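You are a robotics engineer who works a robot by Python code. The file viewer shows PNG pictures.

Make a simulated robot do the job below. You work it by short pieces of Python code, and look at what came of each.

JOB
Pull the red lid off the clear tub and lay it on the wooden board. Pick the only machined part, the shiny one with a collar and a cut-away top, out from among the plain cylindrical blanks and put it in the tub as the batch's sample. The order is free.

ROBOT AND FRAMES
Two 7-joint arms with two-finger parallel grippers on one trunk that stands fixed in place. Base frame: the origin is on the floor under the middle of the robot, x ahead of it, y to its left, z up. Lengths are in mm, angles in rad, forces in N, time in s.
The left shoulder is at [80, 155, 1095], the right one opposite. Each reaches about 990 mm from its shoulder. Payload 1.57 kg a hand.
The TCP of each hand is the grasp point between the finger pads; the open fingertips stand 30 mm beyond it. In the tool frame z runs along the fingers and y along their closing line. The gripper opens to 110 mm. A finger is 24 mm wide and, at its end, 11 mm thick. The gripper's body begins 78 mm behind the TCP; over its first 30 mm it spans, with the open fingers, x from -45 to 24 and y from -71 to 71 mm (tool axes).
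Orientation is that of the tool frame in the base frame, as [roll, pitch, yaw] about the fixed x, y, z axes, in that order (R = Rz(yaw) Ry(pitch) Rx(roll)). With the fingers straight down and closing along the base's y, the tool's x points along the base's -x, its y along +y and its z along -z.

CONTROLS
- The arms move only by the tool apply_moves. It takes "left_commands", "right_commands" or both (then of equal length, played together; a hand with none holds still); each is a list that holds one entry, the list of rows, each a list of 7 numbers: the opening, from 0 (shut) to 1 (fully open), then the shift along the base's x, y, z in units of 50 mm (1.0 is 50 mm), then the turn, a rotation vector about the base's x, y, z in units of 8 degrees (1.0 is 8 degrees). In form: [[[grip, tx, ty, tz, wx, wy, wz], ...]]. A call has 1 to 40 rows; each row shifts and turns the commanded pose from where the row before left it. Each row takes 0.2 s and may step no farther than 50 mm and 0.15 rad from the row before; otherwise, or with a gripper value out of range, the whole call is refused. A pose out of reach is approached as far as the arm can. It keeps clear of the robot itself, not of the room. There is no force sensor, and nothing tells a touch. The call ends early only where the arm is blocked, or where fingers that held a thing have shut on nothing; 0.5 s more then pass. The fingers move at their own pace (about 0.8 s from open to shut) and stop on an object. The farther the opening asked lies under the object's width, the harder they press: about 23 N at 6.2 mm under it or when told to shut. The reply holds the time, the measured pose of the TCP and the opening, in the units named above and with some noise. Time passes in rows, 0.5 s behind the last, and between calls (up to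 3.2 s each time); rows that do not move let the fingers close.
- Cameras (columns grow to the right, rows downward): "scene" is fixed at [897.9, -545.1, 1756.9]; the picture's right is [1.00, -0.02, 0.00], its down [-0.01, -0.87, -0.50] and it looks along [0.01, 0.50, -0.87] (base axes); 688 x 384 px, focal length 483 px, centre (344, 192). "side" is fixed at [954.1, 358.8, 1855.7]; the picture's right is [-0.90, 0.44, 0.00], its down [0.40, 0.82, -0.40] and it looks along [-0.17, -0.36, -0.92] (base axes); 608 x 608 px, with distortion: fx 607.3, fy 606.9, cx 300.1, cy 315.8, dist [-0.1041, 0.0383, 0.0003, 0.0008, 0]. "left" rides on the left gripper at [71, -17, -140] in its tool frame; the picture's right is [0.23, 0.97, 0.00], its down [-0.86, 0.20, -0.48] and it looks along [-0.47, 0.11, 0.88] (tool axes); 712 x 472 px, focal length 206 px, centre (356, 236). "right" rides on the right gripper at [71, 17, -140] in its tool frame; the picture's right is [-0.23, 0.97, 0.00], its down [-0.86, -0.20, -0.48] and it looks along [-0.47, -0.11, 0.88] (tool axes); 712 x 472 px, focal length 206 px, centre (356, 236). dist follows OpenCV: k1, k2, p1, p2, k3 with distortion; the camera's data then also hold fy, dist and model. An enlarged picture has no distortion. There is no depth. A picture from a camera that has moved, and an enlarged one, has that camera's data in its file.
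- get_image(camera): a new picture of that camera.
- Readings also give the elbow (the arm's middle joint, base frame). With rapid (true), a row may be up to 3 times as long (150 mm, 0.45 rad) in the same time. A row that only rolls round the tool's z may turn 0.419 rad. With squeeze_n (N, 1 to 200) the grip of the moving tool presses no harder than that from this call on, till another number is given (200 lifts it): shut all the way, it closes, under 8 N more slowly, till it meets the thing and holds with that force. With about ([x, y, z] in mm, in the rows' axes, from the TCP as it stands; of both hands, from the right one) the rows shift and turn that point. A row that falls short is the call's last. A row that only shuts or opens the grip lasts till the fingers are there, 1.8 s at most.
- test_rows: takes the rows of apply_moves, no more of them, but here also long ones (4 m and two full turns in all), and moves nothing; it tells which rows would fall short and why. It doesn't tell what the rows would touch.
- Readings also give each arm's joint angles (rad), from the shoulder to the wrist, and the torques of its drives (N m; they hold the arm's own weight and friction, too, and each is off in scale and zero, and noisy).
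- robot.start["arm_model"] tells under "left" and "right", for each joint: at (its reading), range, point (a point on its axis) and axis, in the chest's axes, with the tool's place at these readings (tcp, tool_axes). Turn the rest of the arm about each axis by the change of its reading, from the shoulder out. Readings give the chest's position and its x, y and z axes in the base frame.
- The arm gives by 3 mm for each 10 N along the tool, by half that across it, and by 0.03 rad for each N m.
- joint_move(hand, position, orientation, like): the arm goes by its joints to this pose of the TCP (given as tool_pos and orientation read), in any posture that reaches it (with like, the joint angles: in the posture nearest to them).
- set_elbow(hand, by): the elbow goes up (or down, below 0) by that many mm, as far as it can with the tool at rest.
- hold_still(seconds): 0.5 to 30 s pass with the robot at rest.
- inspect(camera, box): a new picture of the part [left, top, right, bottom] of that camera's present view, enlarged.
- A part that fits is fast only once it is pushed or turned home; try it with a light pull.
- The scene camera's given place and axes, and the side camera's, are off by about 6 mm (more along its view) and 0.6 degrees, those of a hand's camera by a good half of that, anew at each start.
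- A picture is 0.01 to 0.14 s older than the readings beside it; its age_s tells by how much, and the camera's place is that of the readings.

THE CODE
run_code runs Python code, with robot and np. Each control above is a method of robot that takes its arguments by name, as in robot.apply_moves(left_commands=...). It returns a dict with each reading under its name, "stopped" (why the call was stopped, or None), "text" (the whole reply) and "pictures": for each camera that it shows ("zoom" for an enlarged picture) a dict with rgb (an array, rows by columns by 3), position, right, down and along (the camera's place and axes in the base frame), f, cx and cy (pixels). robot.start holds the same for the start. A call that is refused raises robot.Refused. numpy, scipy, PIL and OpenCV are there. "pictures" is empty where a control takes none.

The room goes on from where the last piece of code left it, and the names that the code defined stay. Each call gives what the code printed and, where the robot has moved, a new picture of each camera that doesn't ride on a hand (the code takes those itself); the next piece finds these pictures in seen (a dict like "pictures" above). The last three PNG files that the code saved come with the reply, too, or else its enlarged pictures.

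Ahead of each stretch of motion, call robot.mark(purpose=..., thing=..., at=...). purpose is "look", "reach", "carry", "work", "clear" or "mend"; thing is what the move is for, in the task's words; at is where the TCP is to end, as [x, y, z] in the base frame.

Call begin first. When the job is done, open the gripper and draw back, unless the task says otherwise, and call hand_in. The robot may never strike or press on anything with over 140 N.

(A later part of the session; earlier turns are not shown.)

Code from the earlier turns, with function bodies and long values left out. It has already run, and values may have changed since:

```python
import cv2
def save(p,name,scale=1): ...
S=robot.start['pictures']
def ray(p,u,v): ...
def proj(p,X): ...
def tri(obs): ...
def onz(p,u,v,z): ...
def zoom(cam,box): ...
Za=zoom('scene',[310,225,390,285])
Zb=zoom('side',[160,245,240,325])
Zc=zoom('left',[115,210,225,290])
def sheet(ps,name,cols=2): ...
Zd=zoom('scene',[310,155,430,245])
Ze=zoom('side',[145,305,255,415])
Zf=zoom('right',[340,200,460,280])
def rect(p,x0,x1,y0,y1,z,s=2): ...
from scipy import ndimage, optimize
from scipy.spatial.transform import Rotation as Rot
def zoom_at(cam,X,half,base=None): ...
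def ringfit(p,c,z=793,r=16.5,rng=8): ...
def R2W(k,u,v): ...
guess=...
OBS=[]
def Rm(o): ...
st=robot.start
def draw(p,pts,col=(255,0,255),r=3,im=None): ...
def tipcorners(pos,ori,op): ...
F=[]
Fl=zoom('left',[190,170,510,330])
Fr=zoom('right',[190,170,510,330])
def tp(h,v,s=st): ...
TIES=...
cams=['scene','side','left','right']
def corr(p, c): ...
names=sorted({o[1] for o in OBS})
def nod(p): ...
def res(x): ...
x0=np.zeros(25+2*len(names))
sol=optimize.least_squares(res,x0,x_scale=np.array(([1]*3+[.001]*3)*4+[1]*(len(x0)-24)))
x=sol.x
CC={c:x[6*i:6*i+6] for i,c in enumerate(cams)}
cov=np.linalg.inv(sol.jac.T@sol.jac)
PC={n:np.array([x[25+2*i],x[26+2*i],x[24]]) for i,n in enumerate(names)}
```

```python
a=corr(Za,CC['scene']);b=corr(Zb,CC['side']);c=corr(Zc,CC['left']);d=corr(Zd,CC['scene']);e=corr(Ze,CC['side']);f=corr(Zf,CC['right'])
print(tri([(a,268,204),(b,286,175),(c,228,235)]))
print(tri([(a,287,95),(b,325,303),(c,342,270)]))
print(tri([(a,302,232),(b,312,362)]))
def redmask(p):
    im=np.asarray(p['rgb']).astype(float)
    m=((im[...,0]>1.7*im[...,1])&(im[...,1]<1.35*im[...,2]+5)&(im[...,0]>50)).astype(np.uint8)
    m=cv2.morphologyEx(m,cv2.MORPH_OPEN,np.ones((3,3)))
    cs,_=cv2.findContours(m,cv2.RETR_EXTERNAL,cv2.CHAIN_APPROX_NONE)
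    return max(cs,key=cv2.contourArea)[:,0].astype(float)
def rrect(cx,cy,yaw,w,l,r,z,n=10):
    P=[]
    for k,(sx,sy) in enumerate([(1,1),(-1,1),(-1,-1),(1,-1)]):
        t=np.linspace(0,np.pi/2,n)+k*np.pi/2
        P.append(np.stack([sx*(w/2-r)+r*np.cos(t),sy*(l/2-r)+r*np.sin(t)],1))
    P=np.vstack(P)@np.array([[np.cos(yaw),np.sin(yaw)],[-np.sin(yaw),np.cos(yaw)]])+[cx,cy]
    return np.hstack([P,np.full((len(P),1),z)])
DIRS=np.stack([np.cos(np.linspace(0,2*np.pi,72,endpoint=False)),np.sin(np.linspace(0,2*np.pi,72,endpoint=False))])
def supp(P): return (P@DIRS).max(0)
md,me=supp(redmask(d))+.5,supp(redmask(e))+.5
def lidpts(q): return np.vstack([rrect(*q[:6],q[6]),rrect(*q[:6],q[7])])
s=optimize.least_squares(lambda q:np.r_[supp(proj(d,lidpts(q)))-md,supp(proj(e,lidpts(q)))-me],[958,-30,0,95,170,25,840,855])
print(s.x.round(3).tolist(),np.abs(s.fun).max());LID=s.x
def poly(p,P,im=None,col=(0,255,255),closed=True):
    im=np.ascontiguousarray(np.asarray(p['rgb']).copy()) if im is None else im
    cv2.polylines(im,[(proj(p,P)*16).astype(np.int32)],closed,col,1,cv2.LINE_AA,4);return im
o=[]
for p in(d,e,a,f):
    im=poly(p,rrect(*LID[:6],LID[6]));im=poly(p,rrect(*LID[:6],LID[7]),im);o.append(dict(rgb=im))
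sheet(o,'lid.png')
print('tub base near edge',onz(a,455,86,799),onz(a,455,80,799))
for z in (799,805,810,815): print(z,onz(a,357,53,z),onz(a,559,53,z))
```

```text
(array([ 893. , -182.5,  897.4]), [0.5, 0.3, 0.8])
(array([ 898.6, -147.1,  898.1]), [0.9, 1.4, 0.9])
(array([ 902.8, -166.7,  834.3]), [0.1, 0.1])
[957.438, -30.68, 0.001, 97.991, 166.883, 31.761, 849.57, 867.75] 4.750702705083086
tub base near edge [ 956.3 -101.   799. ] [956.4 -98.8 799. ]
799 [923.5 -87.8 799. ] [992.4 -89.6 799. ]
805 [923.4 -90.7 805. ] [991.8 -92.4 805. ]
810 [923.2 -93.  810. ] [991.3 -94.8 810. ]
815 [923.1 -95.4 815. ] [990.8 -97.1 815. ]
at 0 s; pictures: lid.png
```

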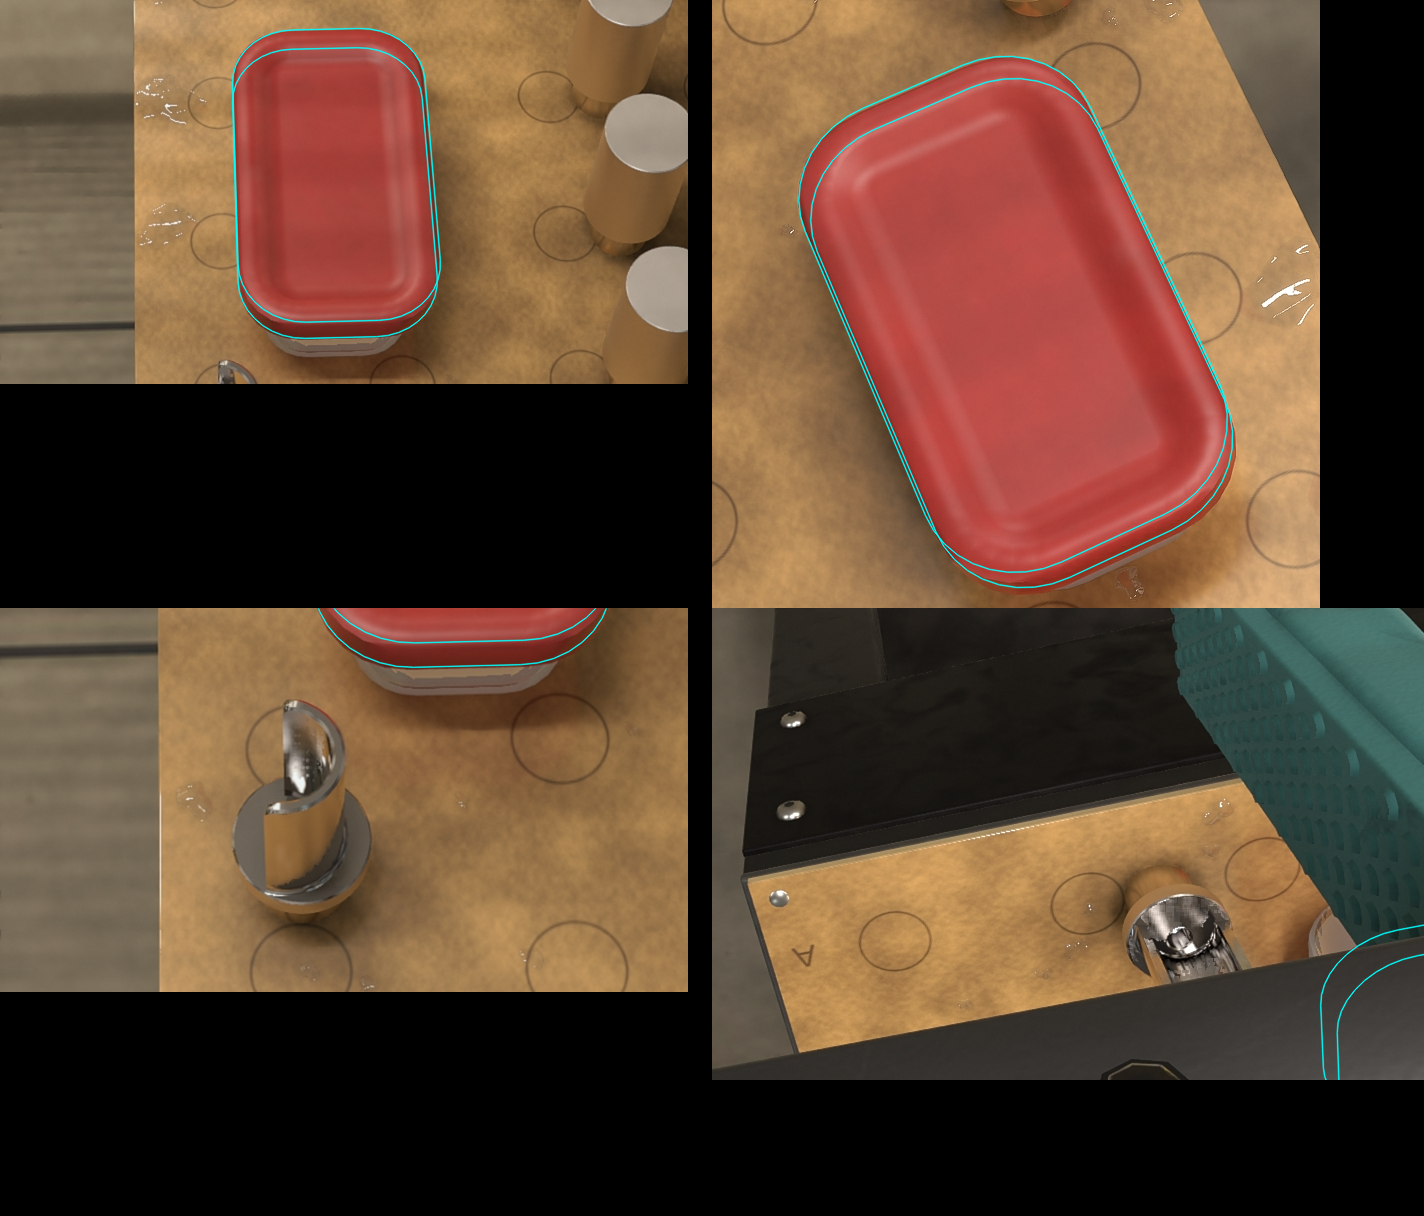

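```python
def RH(h,t,roll=0):
    h,t=np.radians([h,t])
    z=np.array([np.sin(t)*np.cos(h),np.sin(t)*np.sin(h),-np.cos(t)]);y=np.array([-np.sin(h),np.cos(h),0]);x=np.cross(y,z)
    return np.stack([x,y,z],1)@Rot.from_rotvec([0,0,np.radians(roll)]).as_matrix()
def TIP(p,h,t,roll=0):
    R=RH(h,t,roll);return (np.array(p,float)-30*R[:,2],R)
CMD={h:(np.array(st[h+'_tool_pos']),Rm(st[h+'_orientation'])) for h in('left','right')}
def row(a,b,g): return [float(g)]+list(map(float,(b[0]-a[0])/50))+list(map(float,Rot.from_matrix(b[1]@a[1].T).as_rotvec()/np.radians(8)))
def test(L=None,R=None,gl=1,gr=1):
    kw={}
    for h,P,g in(('left',L,gl),('right',R,gr)):
        if P:
            P=[CMD[h]]+P;kw[h+'_commands']=[[row(a,b,g) for a,b in zip(P,P[1:])]]
    try: return robot.test_rows(**kw)['text']
    except robot.Refused as ex: return 'REF '+str(ex)
SH={'left':np.array([79.5,154.7,1095.2]),'right':np.array([79.5,-155.3,1095.2])}
def wd(h,P): return round(float(np.linalg.norm(P[0]-243*P[1][:,2]-SH[h])),1)
for h in(-45,-48,-50,-52,-55):
    P=TIP([957,0,815],h,62);print(h,wd('left',P),test(L=[TIP([900,70,850],h,62),P]))
P=(np.array([957,-31,880.]),RH(90,0));print('vertical',test(R=[P]))
sc=corr(S['scene'],CC['scene']);sd=corr(S['side'],CC['side'])
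print('board',onz(sc,321,356,799),onz(sc,523,350,799),onz(sc,321,91,799),onz(sd,191,222,799),onz(sd,343,530,799))
print('fence',onz(sc,165,154,0),onz(sc,318,150,0))
print('blanks',tri([(sc,459,305),(sd,65,271)]),tri([(sc,446,222),(sd,93,348)]),tri([(sc,441,186),(sd,109,391)]))
```

```text
-45 723.4 every row is in reach
-48 732.6 every row is in reach
-50 739.0 every row is in reach
-52 745.6 every row is in reach
-55 755.9 left hand would fall short: row 2 (row 2: the arm is stretched; short by 17.0 mm and 0.0 rad; no clear posture reaches the last pose from here; it does with the tool turned by [0.14, -0.209, 0.454] rad about the base axes)
vertical right hand would fall short: row 1 (row 1: the arm is stretched; short by 218.0 mm and 0.75 rad; no clear posture reaches the last pose from here)
board [ 855.6 -344.8  799. ] [1244.1 -343.6  799. ] [856.2 322.5 799. ] [ 858.7 -342.8  799. ] [856.3 323.3 799. ]
fence [134.2 694.3   0. ] [808.3 697.7   0. ]
blanks (array([1110.4, -282.3,  898.6]), [1.1, 1.1]) (array([1108.9, -116.3,  901.2]), [1.9, 1.9]) (array([1109.3,  -32.9,  900.3]), [1.6, 1.6])
at 0 s; pictures: scene, side
```

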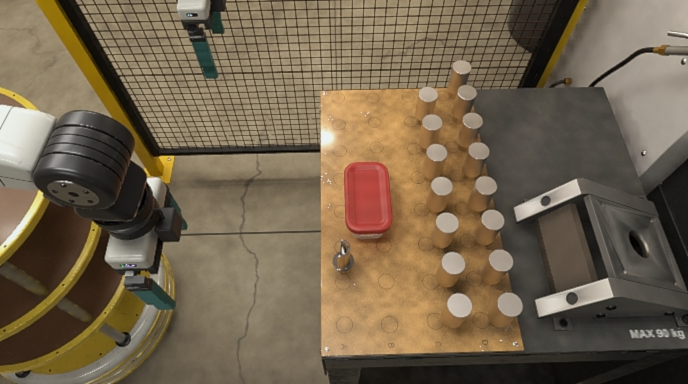

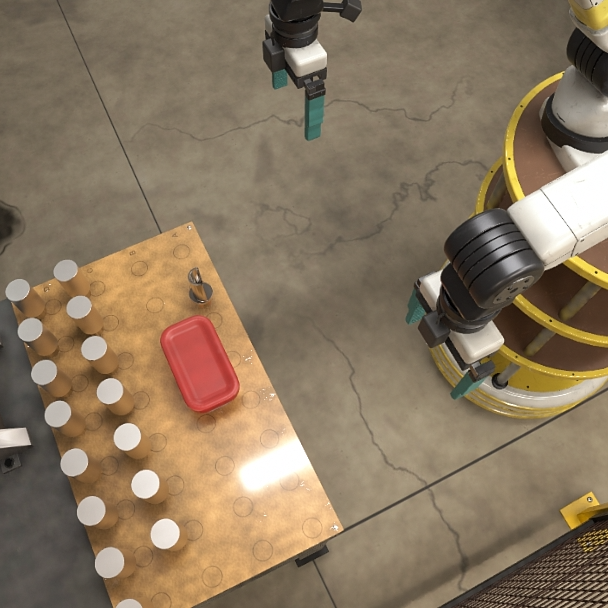

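```python
def U(h): return np.array([np.cos(np.radians(h)),np.sin(np.radians(h)),0])
Z=np.array([0,0,1.])
for hd in(-35,-25,-15,0):
  for tl,tr in((85,40),(80,45)):
    c=np.array([925,-38,0.])
    L1=TIP([900,70,850],-48,62);L2=TIP(c-15*U(-55)+818*Z,-55,78);L3=TIP(c-15*U(hd)+818*Z,hd,tl)
    R3=TIP(c+5*U(hd)+860*Z,hd,tr);R2=(R3[0]-60*R3[1][:,2],R3[1]);R1=(np.array([800,-200,1020.]),RH(-10,30))
    print(hd,tl,tr,wd('left',L3),wd('right',R3),test(L=[L1,L2,L3,L3,L3],R=[CMD['right'],CMD['right'],R1,R2,R3],gl=.7))
# camera body size
F4=corr(F[4],CC['side']);F2=corr(F[2],CC['scene']);F6=corr(F[6],CC['side'])
def cambox(h,hx,hy,z0,z1):
    p=S[h];return np.array([p['position']+sx*hx*p['right']+sy*hy*p['down']+z*p['along'] for sx in(-1,1) for sy in(-1,1) for z in(z0,z1)])
sheet([dict(rgb=draw(F4,cambox('left',21,15,0,-35))),dict(rgb=draw(F6,cambox('right',21,15,0,-35))),dict(rgb=draw(F2,cambox('right',21,15,0,-35)))],'cam.png')
```

```text
-35 85 40 661.5 738.4 every row is in reach
-35 80 45 655.3 728.4 every row is in reach
-25 85 40 641.9 716.9 every row is in reach
-25 80 45 635.7 704.4 every row is in reach
-15 85 40 633.4 700.2 every row is in reach
-15 80 45 627.2 685.6 every row is in reach
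0 85 40 642.9 685.6 every row is in reach
0 80 45 636.7 669.2 every row is in reach
at 0 s; pictures: scene, side, cam.png
```

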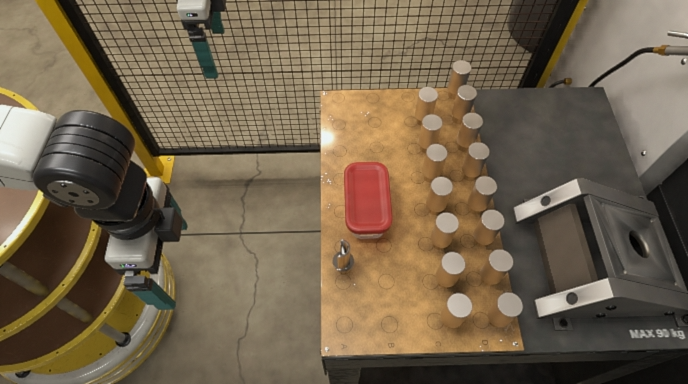

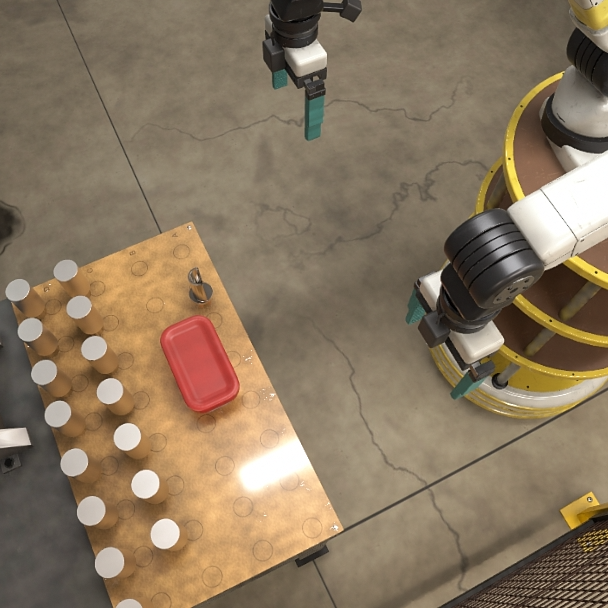

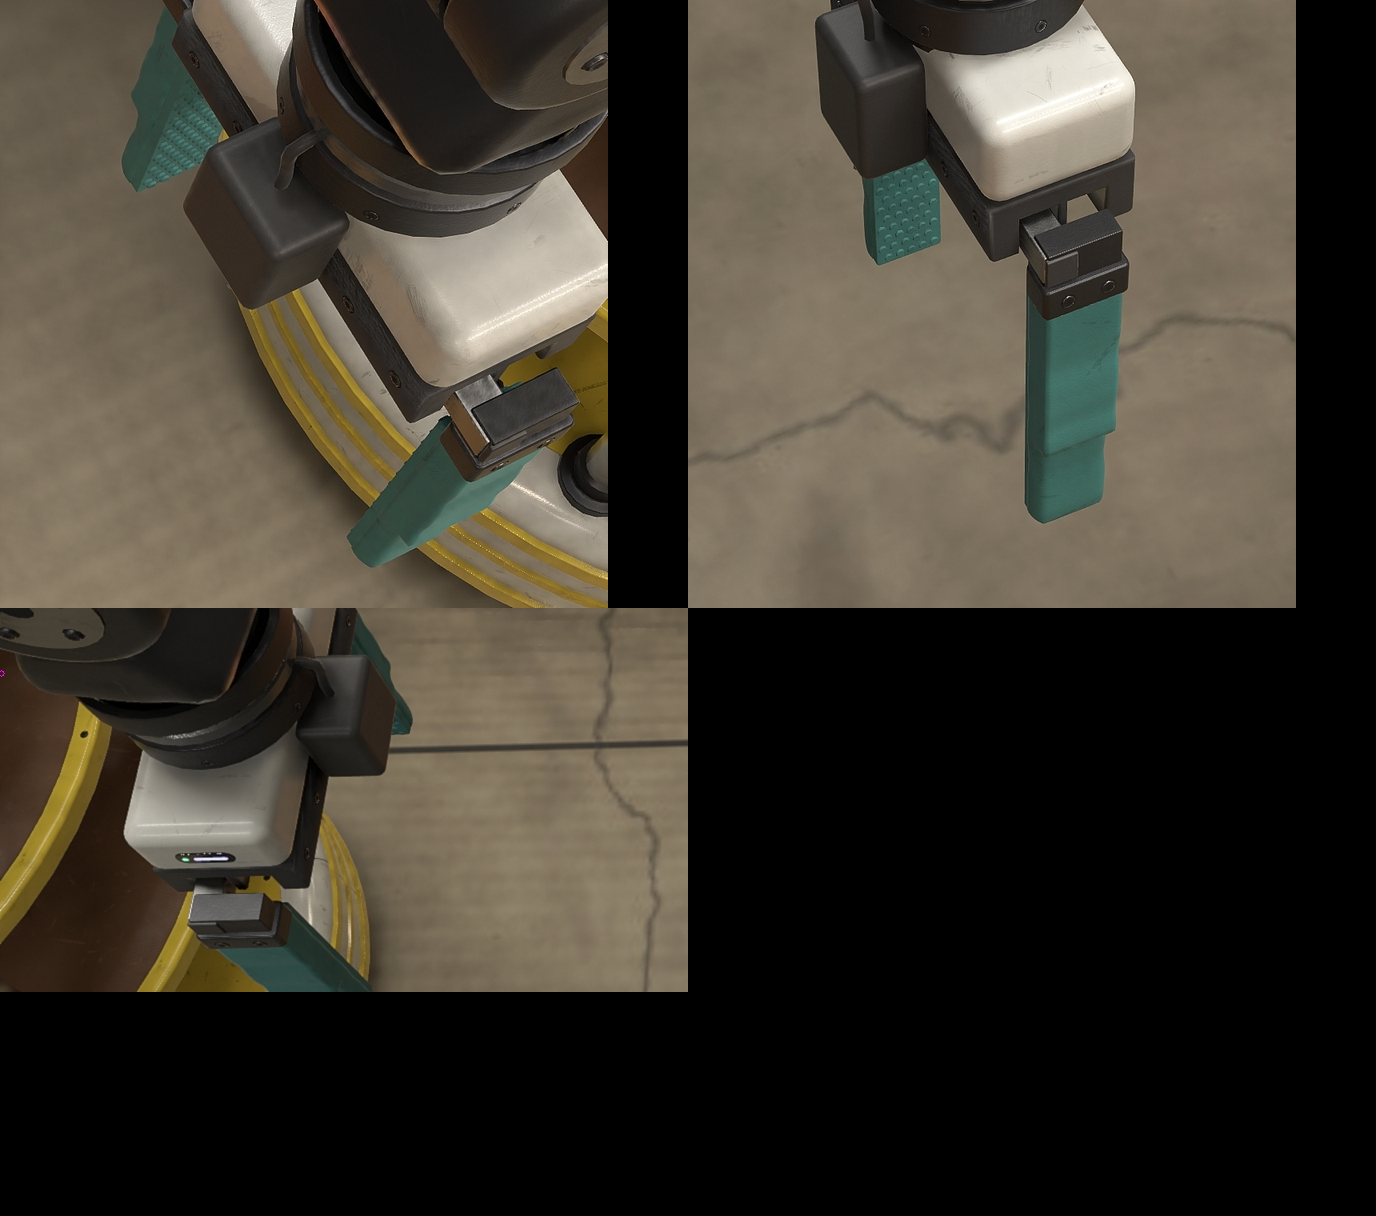

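```python
hd=-25;c=np.array([925,-38,0.])
for tl,tr in((85,45),(85,50),(85,55),(85,60),(85,75)):
    L1=TIP([900,70,850],-48,62);L2=TIP(c-15*U(-55)+818*Z,-55,78);L3=TIP(c-15*U(hd)+818*Z,hd,tl)
    R3=TIP(c+5*U(hd)+860*Z,hd,tr);R2=(R3[0]-60*R3[1][:,2],R3[1]);R1=(np.array([800,-200,1020.]),RH(-10,30))
    print(hd,tl,tr,wd('left',L3),wd('right',R3),test(L=[L1,L2,L3,L3,L3],R=[CMD['right'],CMD['right'],R1,R2,R3],gl=.7))
G1=corr(zoom('side',[250,0,390,140]),CC['side']);G2=corr(zoom('scene',[20,110,220,320]),CC['scene']);G3=corr(zoom('side',[390,190,600,400]),CC['side'])
sheet([dict(rgb=draw(G1,cambox('right',15,15,0,-30))),dict(rgb=draw(G2,cambox('right',15,15,0,-30))),dict(rgb=draw(G3,cambox('left',15,15,0,-30)))],'cam.png')
```

```text
-25 85 45 641.9 704.4 every row is in reach
-25 85 50 641.9 693.7 every row is in reach
-25 85 55 641.9 685.0 every row is in reach
-25 85 60 641.9 678.4 every row is in reach
-25 85 75 641.9 672.2 right hand would fall short: row 4, 5 (row 4: the arm would meet the other arm; short by 39.0 mm and 0.122 rad; another posture of the arm reaches the last pose)
at 0 s; pictures: scene, side, cam.png
```

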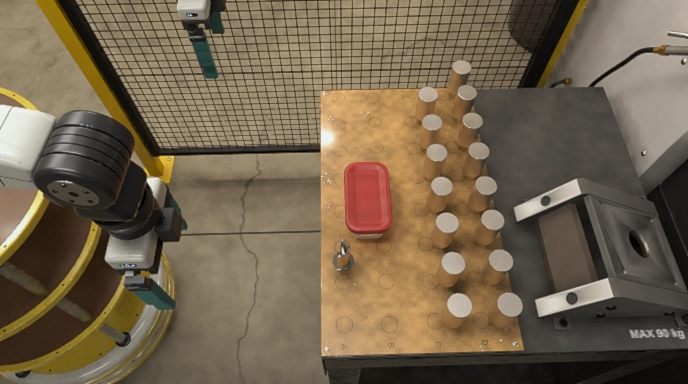

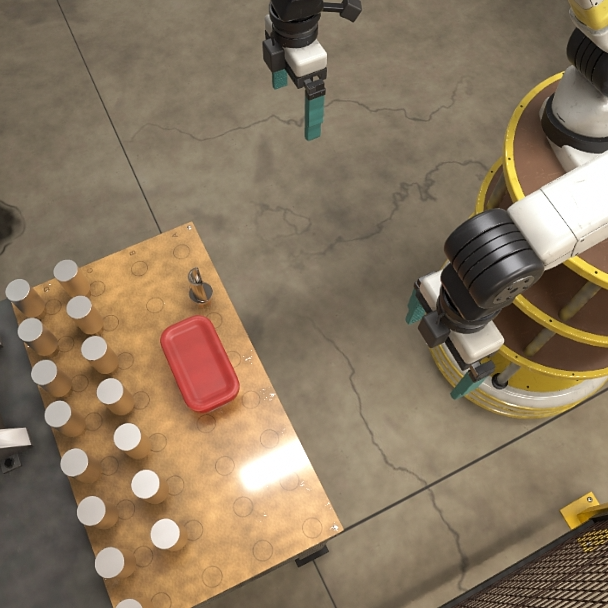

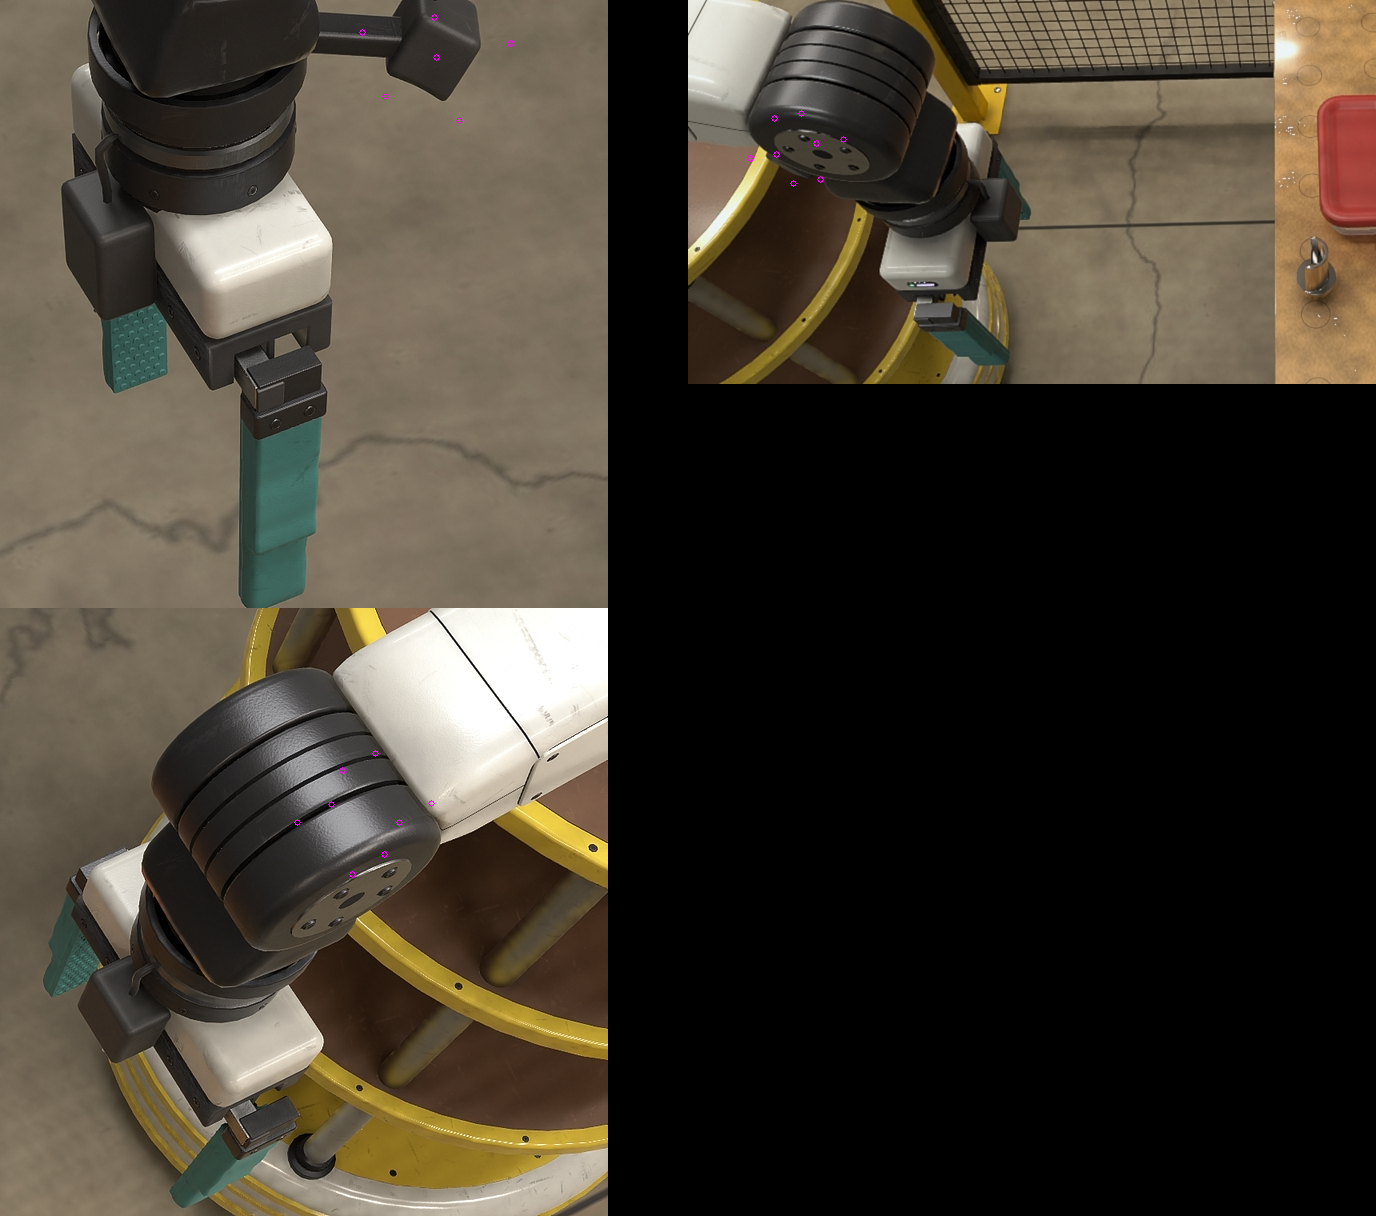

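```python
from scipy.interpolate import PchipInterpolator, CubicSpline
GR={'left':1.0,'right':1.0};LAST=dict(st)
def path(h,W,n=None,v=38,w=0.12,ease=True,start=None):
    P=[start or CMD[h]]+list(W);R0=P[0][1]
    Q=np.array([np.r_[p,Rot.from_matrix(R@R0.T).as_rotvec()] for p,R in P])
    seg=np.array([max(np.linalg.norm(d[:3])/v,np.linalg.norm(d[3:])/w,1e-3) for d in np.diff(Q,axis=0)])
    t=np.r_[0,np.cumsum(seg)];f=PchipInterpolator(t,Q)
    if n is None: n=max(1,int(np.ceil(t[-1]*(1.3 if ease else 1))))
    u=np.linspace(0,1,n+1)[1:]
    if ease: u=u-0.3*np.sin(2*np.pi*u)/(2*np.pi)
    return [(q[:3],Rot.from_rotvec(q[3:]).as_matrix()@R0) for q in f(u*t[-1])]
def rows_of(h,P,g):
    g=GR[h] if g is None else g
    g=np.broadcast_to(g,(len(P),));A=[CMD[h]]+P
    return [row(a,b,gi) for a,b,gi in zip(A,A[1:],g)]
def report(r):
    for h in('left','right'):
        p=np.array(r[h+'_tool_pos']);R=Rm(r[h+'_orientation'])
        print(h,'tcp',p,'tip',p+30*R[:,2],'err',p-CMD[h][0],'roterr',np.degrees(Rot.from_matrix(R@CMD[h][1].T).as_rotvec()),'open',r[h+'_opening'])
        print('   q',r[h+'_joint angles'],'tau',r[h+'_joint torques'],'elbow',r[h+'_elbow'])
    print('t',r['time_s'],'stopped',r['stopped'])
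def go(L=None,R=None,gl=None,gr=None,dry=False,**kw):
    global LAST
    a={}
    if L: a['left_commands']=[rows_of('left',L,gl)]
    if R: a['right_commands']=[rows_of('right',R,gr)]
    t=robot.test_rows(**a)['text']
    if dry or 'every row is in reach' not in t:
        print('TEST',len(L or R),t);return None
    r=robot.apply_moves(**a,**kw);LAST=r
    for h,P in(('left',L),('right',R)):
        if P: CMD[h]=P[-1];GR[h]=a[h+'_commands'][0][-1][0]
    report(r)
    if r['stopped']: print(r['text'])
    return r
HOOK=TIP([957,0,816],-49,62)
PRE=(HOOK[0]-65*HOOK[1][:,2],HOOK[1])
robot.mark(purpose='reach',thing='clear tub',at=HOOK[0].tolist())
P=path('left',[PRE])
print([ (p+30*R[:,2]).round() for p,R in P])
r=go(L=P)
H1=robot.get_image(camera='left')['pictures']['left'];save(H1,'l.png',2)
```

```text
[array([ 672.,  178., 1056.]), array([ 686.,  171., 1045.]), array([ 701.,  163., 1031.]), array([ 719.,  154., 1017.]), array([ 738.,  144., 1000.]), array([759., 133., 982.]), array([782., 121., 963.]), array([805., 108., 944.]), array([827.,  96., 926.]), array([847.,  85., 908.]), array([865.,  74., 893.]), array([881.,  65., 879.]), array([895.,  57., 867.]), array([908.,  50., 856.]), array([919.,  43., 847.])]
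left tcp [901.   65.3 860.5] tip [918.3  45.2 846.4] err [-1.   2.  -0.1] roterr [-0.   0.1 -0.3] open 109.9
   q [0.492, 1.447, 0.923, 0.963, 0.003, 0.447, -1.435] tau [-3.69, -28.39, 6.97, -0.74, 0.59, -0.42, -0.32] elbow [439.7, 315.8, 1095.3]
right tcp [ 653.7 -269.6 1126. ] tip [ 653.6 -269.6 1096. ] err [0.2 0.  0.3] roterr [ 0.   0.1 -0. ] open 110.0
   q [0.106, 0.508, -0.024, 1.265, -0.15, 1.347, -0.096] tau [-2.86, -21.7, 0.32, -9.95, -0.13, 0.1, -0.03] elbow [301.9, -231.7, 1410.3]
t 3.5 stopped None
at 4 s; pictures: scene, side, l.png
```

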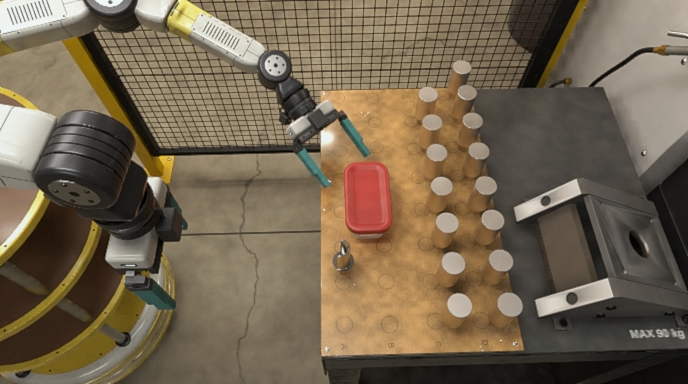

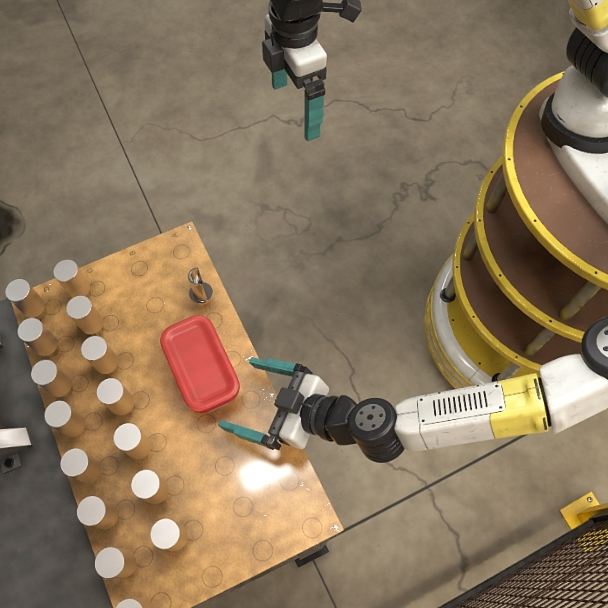

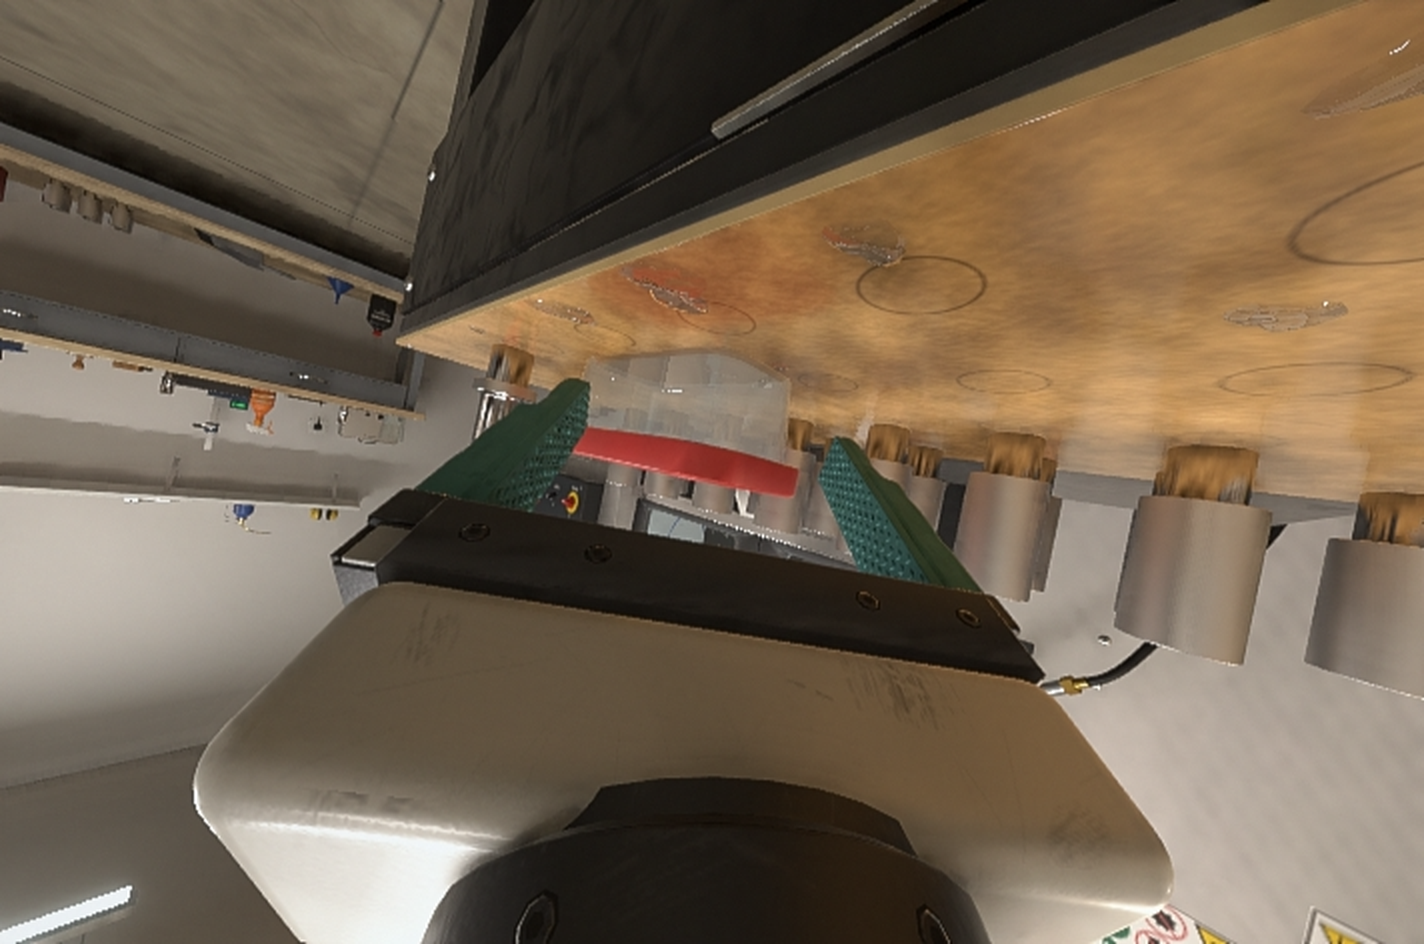

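```python
H2=corr(zoom('left',[275,150,425,260]),CC['left'])
print(H2['position'])
im=poly(H2,rrect(*LID[:6],LID[6]));im=poly(H2,rrect(*LID[:6],LID[7]),im)
im=poly(H2,rrect(LID[0],LID[1],0,74,141,20,799),im,(0,255,0))
def circ(c,r,n=40): t=np.linspace(0,2*np.pi,n);return np.array(c)+np.stack([r*np.cos(t),r*np.sin(t),0*t],1)
for n in PC: im=poly(H2,circ(PC[n],16.2),im,(255,0,255)) if PC[n][1]<100 else im
im=draw(H2,tipcorners(LAST['left_tool_pos'],LAST['left_orientation'],110),im=im)
save(np.vstack([im[::-1,::-1],H2['rgb'][::-1,::-1]]),'h.png',1.7)
H1c=corr(H1,CC['left']);im=None
for n in ('A4','A5','A6','B6','A3'): im=poly(H1c,circ(PC[n],16.2),im,(255,0,255))
save(im,'l.png',2)
G=[]
for cam in('scene','side'):
    p=corr(zoom_at(cam,[920,45,846],50),CC[cam]);G.append(dict(rgb=draw(p,tipcorners(LAST['left_tool_pos'],LAST['left_orientation'],110))))
sheet(G,'g.png')
```

```text
[785.2 176.6 863.3]
at 4 s; pictures: h.png, l.png, g.png
```

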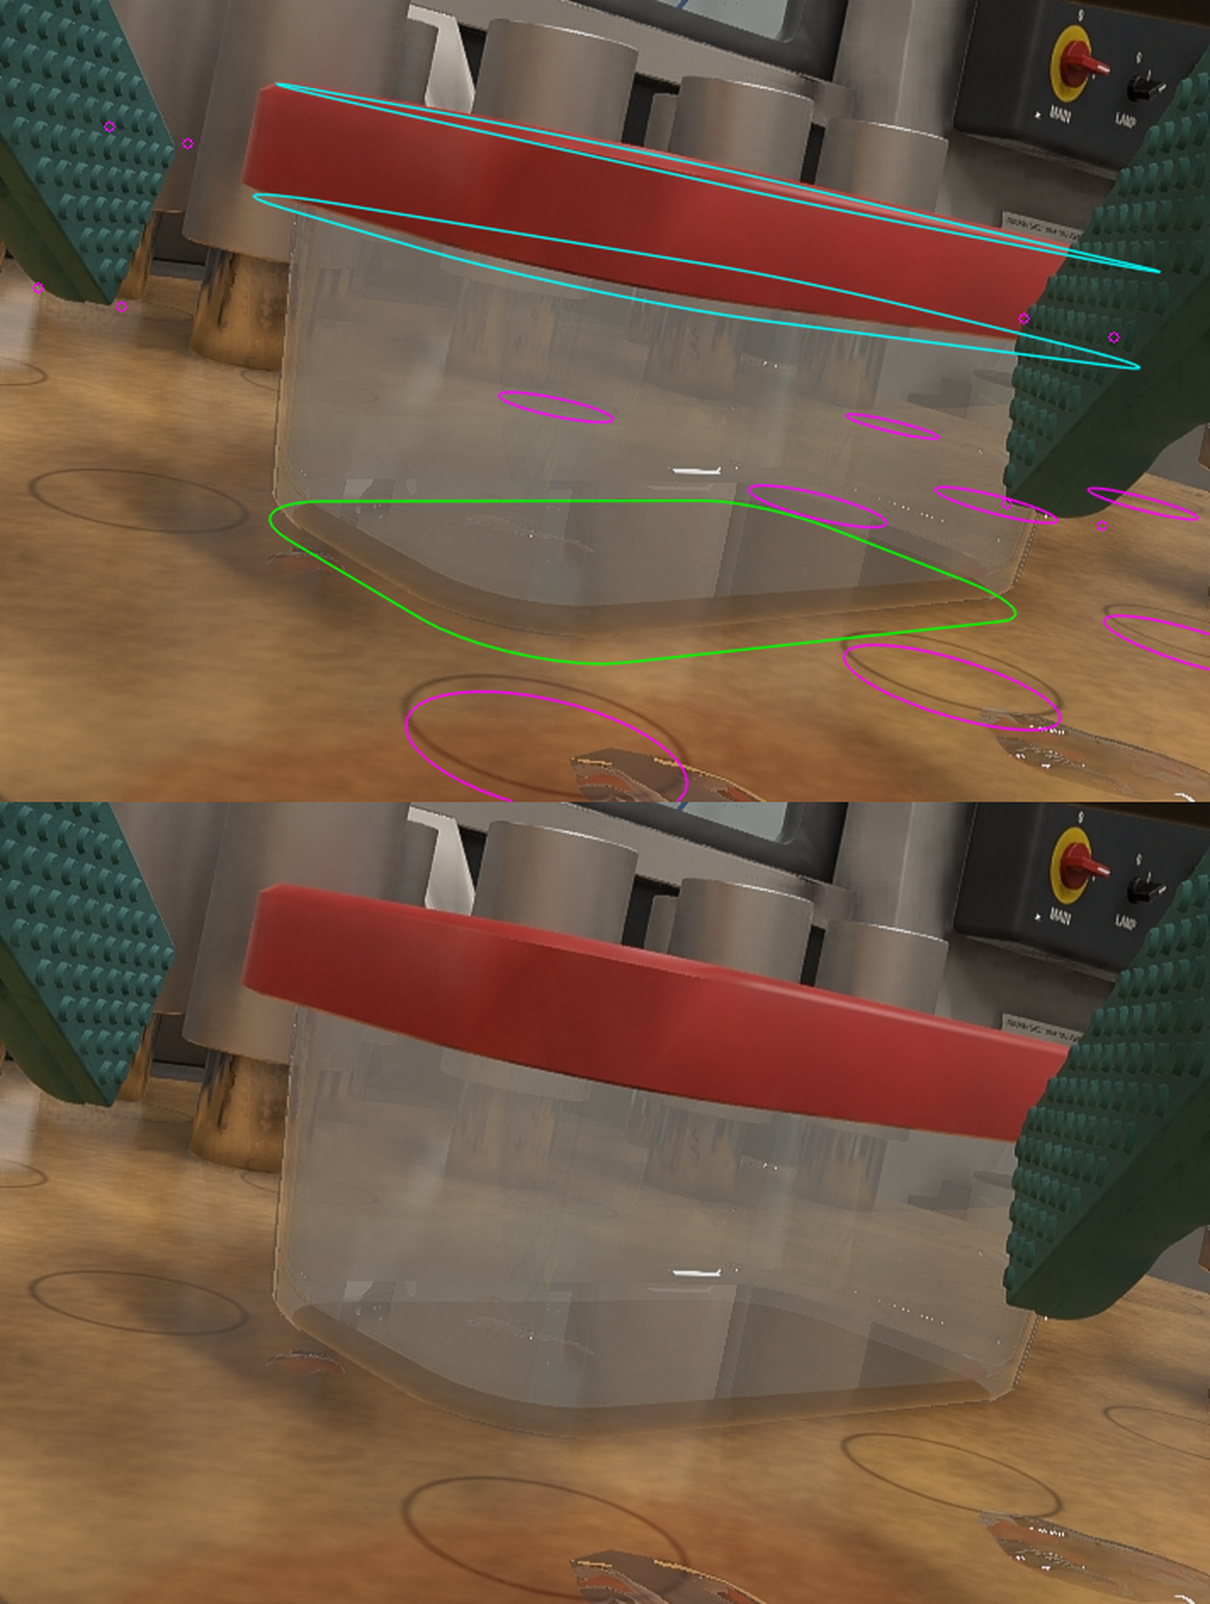

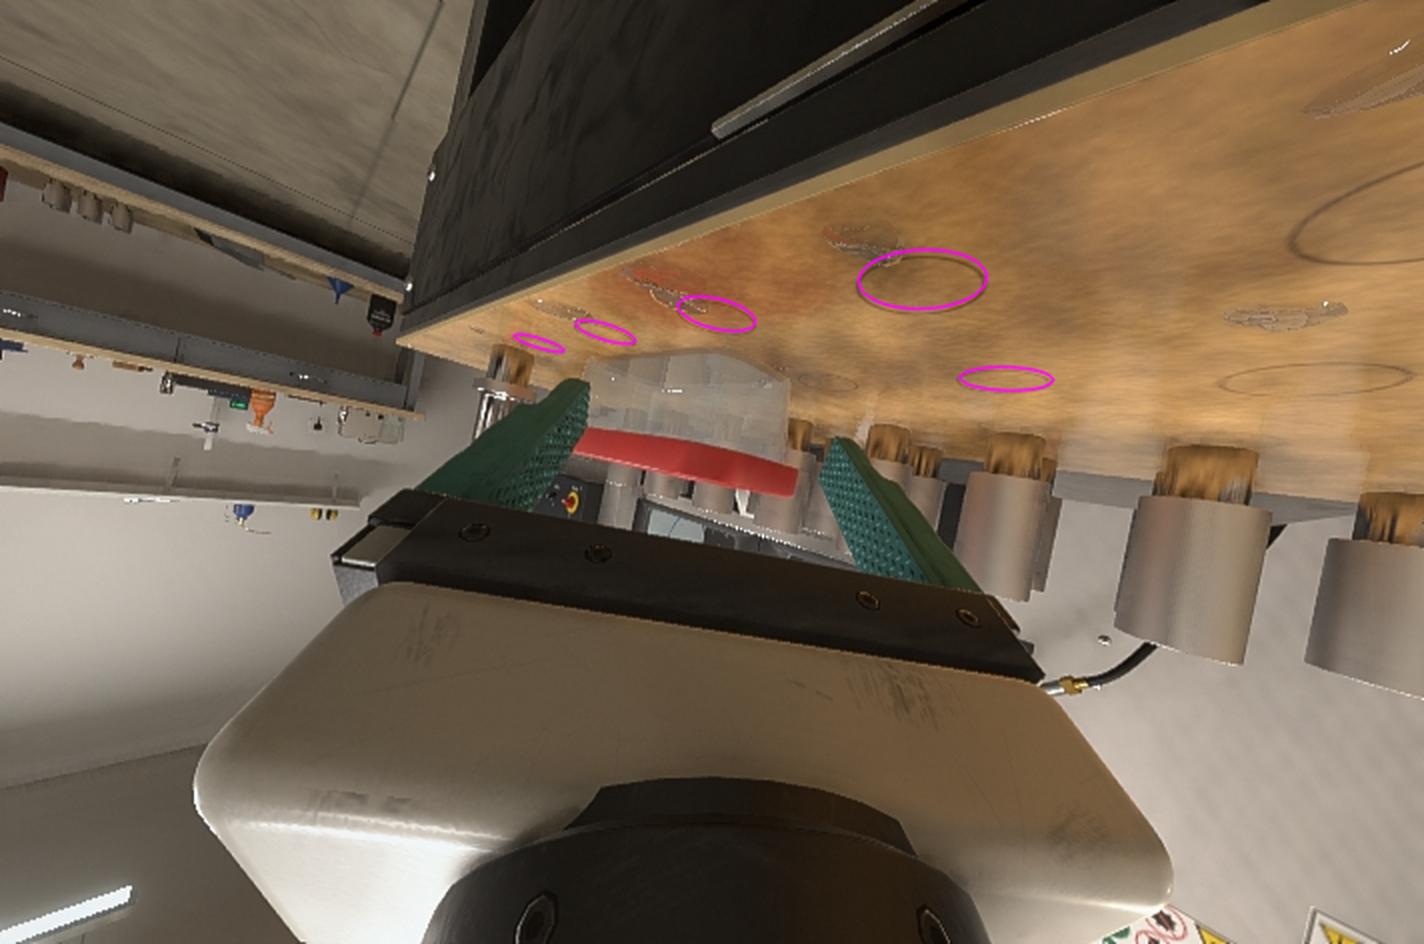

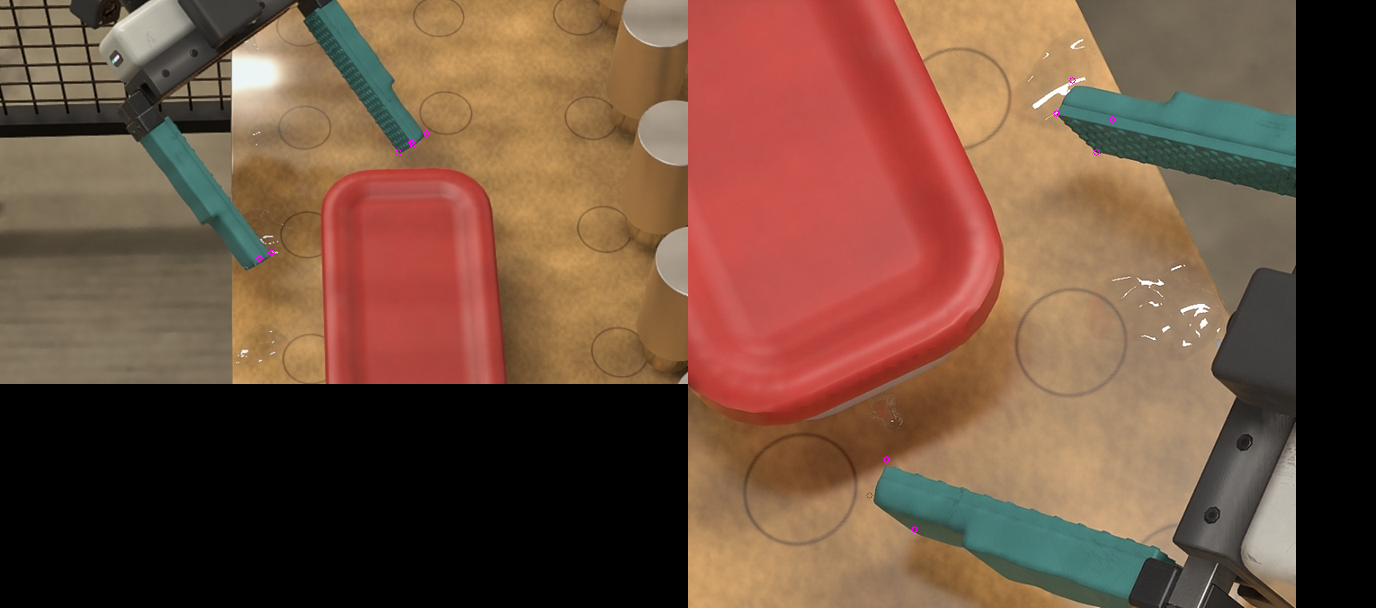

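```python
def unflip(u,v): return 711-u/1.7,471-v/1.7
C0=np.array([LID[0],LID[1],0])
for nm,(u,v) in dict(low=(273,497),mid=(283,350),top=(297,203),lidb=(242,183),lidt=(260,95),r_low=(1014,585),r_mid=(1037,512)).items():
    o,dd=ray(H2,*unflip(u,v));n=np.array([-dd[1],dd[0],0]);n/=np.linalg.norm(n)
    sup=(o-C0)@n;k=C0+np.sign(sup)*np.array([17,51,0]);t=((k-o)[:2]@dd[:2])/(dd[:2]@dd[:2])
    print(nm,'z',round((o+t*dd)[2],1),'support',round(sup,1),'r_eq',round(abs(sup)-abs(n@[17,51,0]),1),n.round(2).tolist())
def sdf(P,c,phi,r):
    P=np.atleast_2d(P)[:,:2]-c[:2];a=np.radians(phi)
    P=P@np.array([[np.cos(a),-np.sin(a)],[np.sin(a),np.cos(a)]])
    q=np.abs(P)-[17,51];return np.linalg.norm(np.maximum(q,0),axis=1)+np.minimum(q.max(1),0)-r
def fingerpts(P,side,op=110):
    g=np.array([[x,side*(op/2+y),z] for x in(-12,-6,0,6,12) for y in(0,5,11) for z in np.arange(30,-70,-2.)])
    return P[0]+g@P[1].T,g
def clear(P,c,phi,op=110):
    out=[]
    for side in(-1,1):
        X,g=fingerpts(P,side,op)
        w=sdf(X,c,phi,np.interp(X[:,2],[800,805,850],[17,19.5,24.5]));l=np.maximum(sdf(X,c,phi,32.5),850-X[:,2])
        out.append((round(w.min(),1),g[w.argmin()][[0,2]].tolist(),round(l.min(),1),round(X[:,2].min()-800,1)))
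    return out
for xy in([957,0],[955,0],[954,-3],[953,-5],[952,-4],[955,-8]):
  for h in(-49,-52):
    P=TIP(xy+[817],h,62);print(xy,h,wd('left',P),clear(P,C0,0))
```

```text
low z 802.3 support 71.2 r_eq 19.6 [0.57, 0.82, 0.0]
mid z 826.0 support 74.6 r_eq 22.8 [0.56, 0.83, 0.0]
top z 849.7 support 77.3 r_eq 25.4 [0.55, 0.83, 0.0]
lidb z 851.1 support 86.9 r_eq 34.5 [0.52, 0.85, 0.0]
lidt z 865.4 support 86.9 r_eq 34.5 [0.52, 0.85, 0.0]
r_low z 804.1 support -57.2 r_eq 18.5 [0.89, 0.46, 0.0]
r_mid z 818.6 support -58.3 r_eq 19.9 [0.89, 0.46, 0.0]
[957, 0] -49 735.3 [(np.float64(-0.8), [-12.0, 30.0], np.float64(7.4), np.float64(6.4)), (np.float64(5.9), [-12.0, 18.0], np.float64(4.8), np.float64(6.4))]
[957, 0] -52 745.2 [(np.float64(1.3), [-12.0, 30.0], np.float64(8.2), np.float64(6.4)), (np.float64(6.0), [-12.0, 16.0], np.float64(4.6), np.float64(6.4))]
[955, 0] -49 733.4 [(np.float64(1.2), [-12.0, 30.0], np.float64(8.3), np.float64(6.4)), (np.float64(4.5), [-12.0, 18.0], np.float64(4.6), np.float64(6.4))]
[955, 0] -52 743.3 [(np.float64(3.3), [-12.0, 30.0], np.float64(9.1), np.float64(6.4)), (np.float64(4.6), [-12.0, 18.0], np.float64(4.6), np.float64(6.4))]
[954, -3] -49 732.3 [(np.float64(2.2), [-12.0, 30.0], np.float64(9.1), np.float64(6.4)), (np.float64(1.7), [-12.0, 18.0], np.float64(3.6), np.float64(6.4))]
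[954, -3] -52 742.1 [(np.float64(4.3), [-12.0, 30.0], np.float64(9.3), np.float64(6.4)), (np.float64(1.8), [-12.0, 16.0], np.float64(3.0), np.float64(6.4))]
[953, -5] -49 731.3 [(np.float64(3.2), [-12.0, 30.0], np.float64(9.3), np.float64(6.4)), (np.float64(-0.5), [-12.0, 16.0], np.float64(2.7), np.float64(6.4))]
[953, -5] -52 741.1 [(np.float64(5.3), [-12.0, 30.0], np.float64(10.0), np.float64(6.4)), (np.float64(-0.3), [-12.0, 14.0], np.float64(2.2), np.float64(6.4))]
[952, -4] -49 730.3 [(np.float64(4.2), [-12.0, 30.0], np.float64(10.0), np.float64(6.4)), (np.float64(-0.5), [-12.0, 18.0], np.float64(3.0), np.float64(6.4))]
[952, -4] -52 740.1 [(np.float64(6.3), [-12.0, 30.0], np.float64(10.2), np.float64(6.4)), (np.float64(-0.4), [-12.0, 16.0], np.float64(2.7), np.float64(6.4))]
[955, -8] -49 733.1 [(np.float64(1.2), [-12.0, 30.0], np.float64(8.3), np.float64(6.4)), (np.float64(-1.1), [-12.0, 12.0], np.float64(1.7), np.float64(6.4))]
[955, -8] -52 742.9 [(np.float64(3.3), [-12.0, 30.0], np.float64(9.1), np.float64(6.4)), (np.float64(-0.7), [-12.0, 10.0], np.float64(0.8), np.float64(6.4))]
at 4 s; pictures: none, as the robot has not moved
```

```python
def fitlid(guess,show=True,free_z=False):
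    ps=[corr(zoom_at(cam,[guess[0],guess[1],guess[3] if len(guess)>3 else 860],hf),CC[cam]) for cam,hf in(('scene',58),('side',68))]
    cs=[redmask(p) for p in ps];z0=guess[3] if len(guess)>3 else 860
    def pts(q): 
        dz=z0-860+(q[3] if free_z else 0)
        return lidpts([q[0],q[1],np.radians(q[2]),LID[3],LID[4],LID[5],LID[6]+dz,LID[7]+dz])
    def rs(q):
        r=[]
        for p,c in zip(ps,cs):
            hull=cv2.convexHull(proj(p,pts(q)).astype(np.float32))
            r+=[cv2.pointPolygonTest(hull,(float(u),float(v)),True)-.5 for u,v in c[::4]]
        return np.array(r)
    q=np.array(list(guess[:3])+([0] if free_z else []),float)
    for fs in(10,2):
        q=optimize.minimize(lambda q:np.log1p((rs(q)/fs)**2).sum(),q,method='Nelder-Mead',options=dict(initial_simplex=q+np.vstack([0*q,np.eye(len(q))*fs/2]),xatol=.02,fatol=.01)).x
    if show:
        o=[]
        for p in ps:
            X=pts(q);im=poly(p,X[:40]);im=poly(p,X[40:],im);o.append(dict(rgb=im))
        sheet(o,'lid.png')
    print('lid',q,'med res',np.median(np.abs(rs(q))).round(2));return q
HOOK=TIP([954.5,-2,817.5],-50.5,62)
robot.mark(purpose='reach',thing='clear tub',at=HOOK[0].tolist())
P=path('left',[TIP([937,22,827],-50,62),HOOK],n=5)
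for p in P: print(clear(p,C0,0))
r=go(L=P)
q=fitlid([957,-31,0])
H1=robot.get_image(camera='left')['pictures']['left'];save(H1['rgb'][::-1,::-1],'l.png',2)
```

```text
[(np.float64(29.6), [-12.0, 30.0], np.float64(21.6), np.float64(29.0)), (np.float64(24.2), [-12.0, 30.0], np.float64(16.2), np.float64(29.0))]
[(np.float64(23.4), [-12.0, 30.0], np.float64(14.5), np.float64(20.8)), (np.float64(15.9), [-12.0, 30.0], np.float64(8.0), np.float64(20.8))]
[(np.float64(15.4), [-12.0, 30.0], np.float64(11.3), np.float64(13.7)), (np.float64(7.4), [-12.0, 30.0], np.float64(7.4), np.float64(13.7))]
[(np.float64(8.2), [-12.0, 30.0], np.float64(10.3), np.float64(9.2)), (np.float64(3.8), [-12.0, 28.0], np.float64(5.6), np.float64(9.2))]
[(np.float64(2.7), [-12.0, 30.0], np.float64(8.8), np.float64(6.9)), (np.float64(2.7), [-12.0, 16.0], np.float64(3.3), np.float64(6.9))]
left tcp [940.7  20.9 831.9] tip [957.4   0.4 817.7] err [3.  2.5 0.3] roterr [-0.1  0.4 -0.2] open 109.9
   q [0.265, 1.62, 0.923, 0.499, 0.0, 0.651, -1.443] tau [-5.17, -29.66, 4.3, -2.17, 0.8, -0.23, -0.34] elbow [464.8, 219.4, 1039.3]
right tcp [ 653.7 -269.8 1126. ] tip [ 653.6 -269.8 1096. ] err [ 0.2 -0.2  0.3] roterr [ 0.   0.1 -0. ] open 110.0
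   q [0.106, 0.508, -0.024, 1.265, -0.15, 1.347, -0.096] tau [-2.67, -21.04, 0.44, -10.16, -0.13, 0.07, -0.02] elbow [301.9, -231.7, 1410.3]
t 5.0 stopped None
lid [957.5 -30.3   0.1] med res 0.74
at 5 s; pictures: scene, side, lid.png, l.png
```

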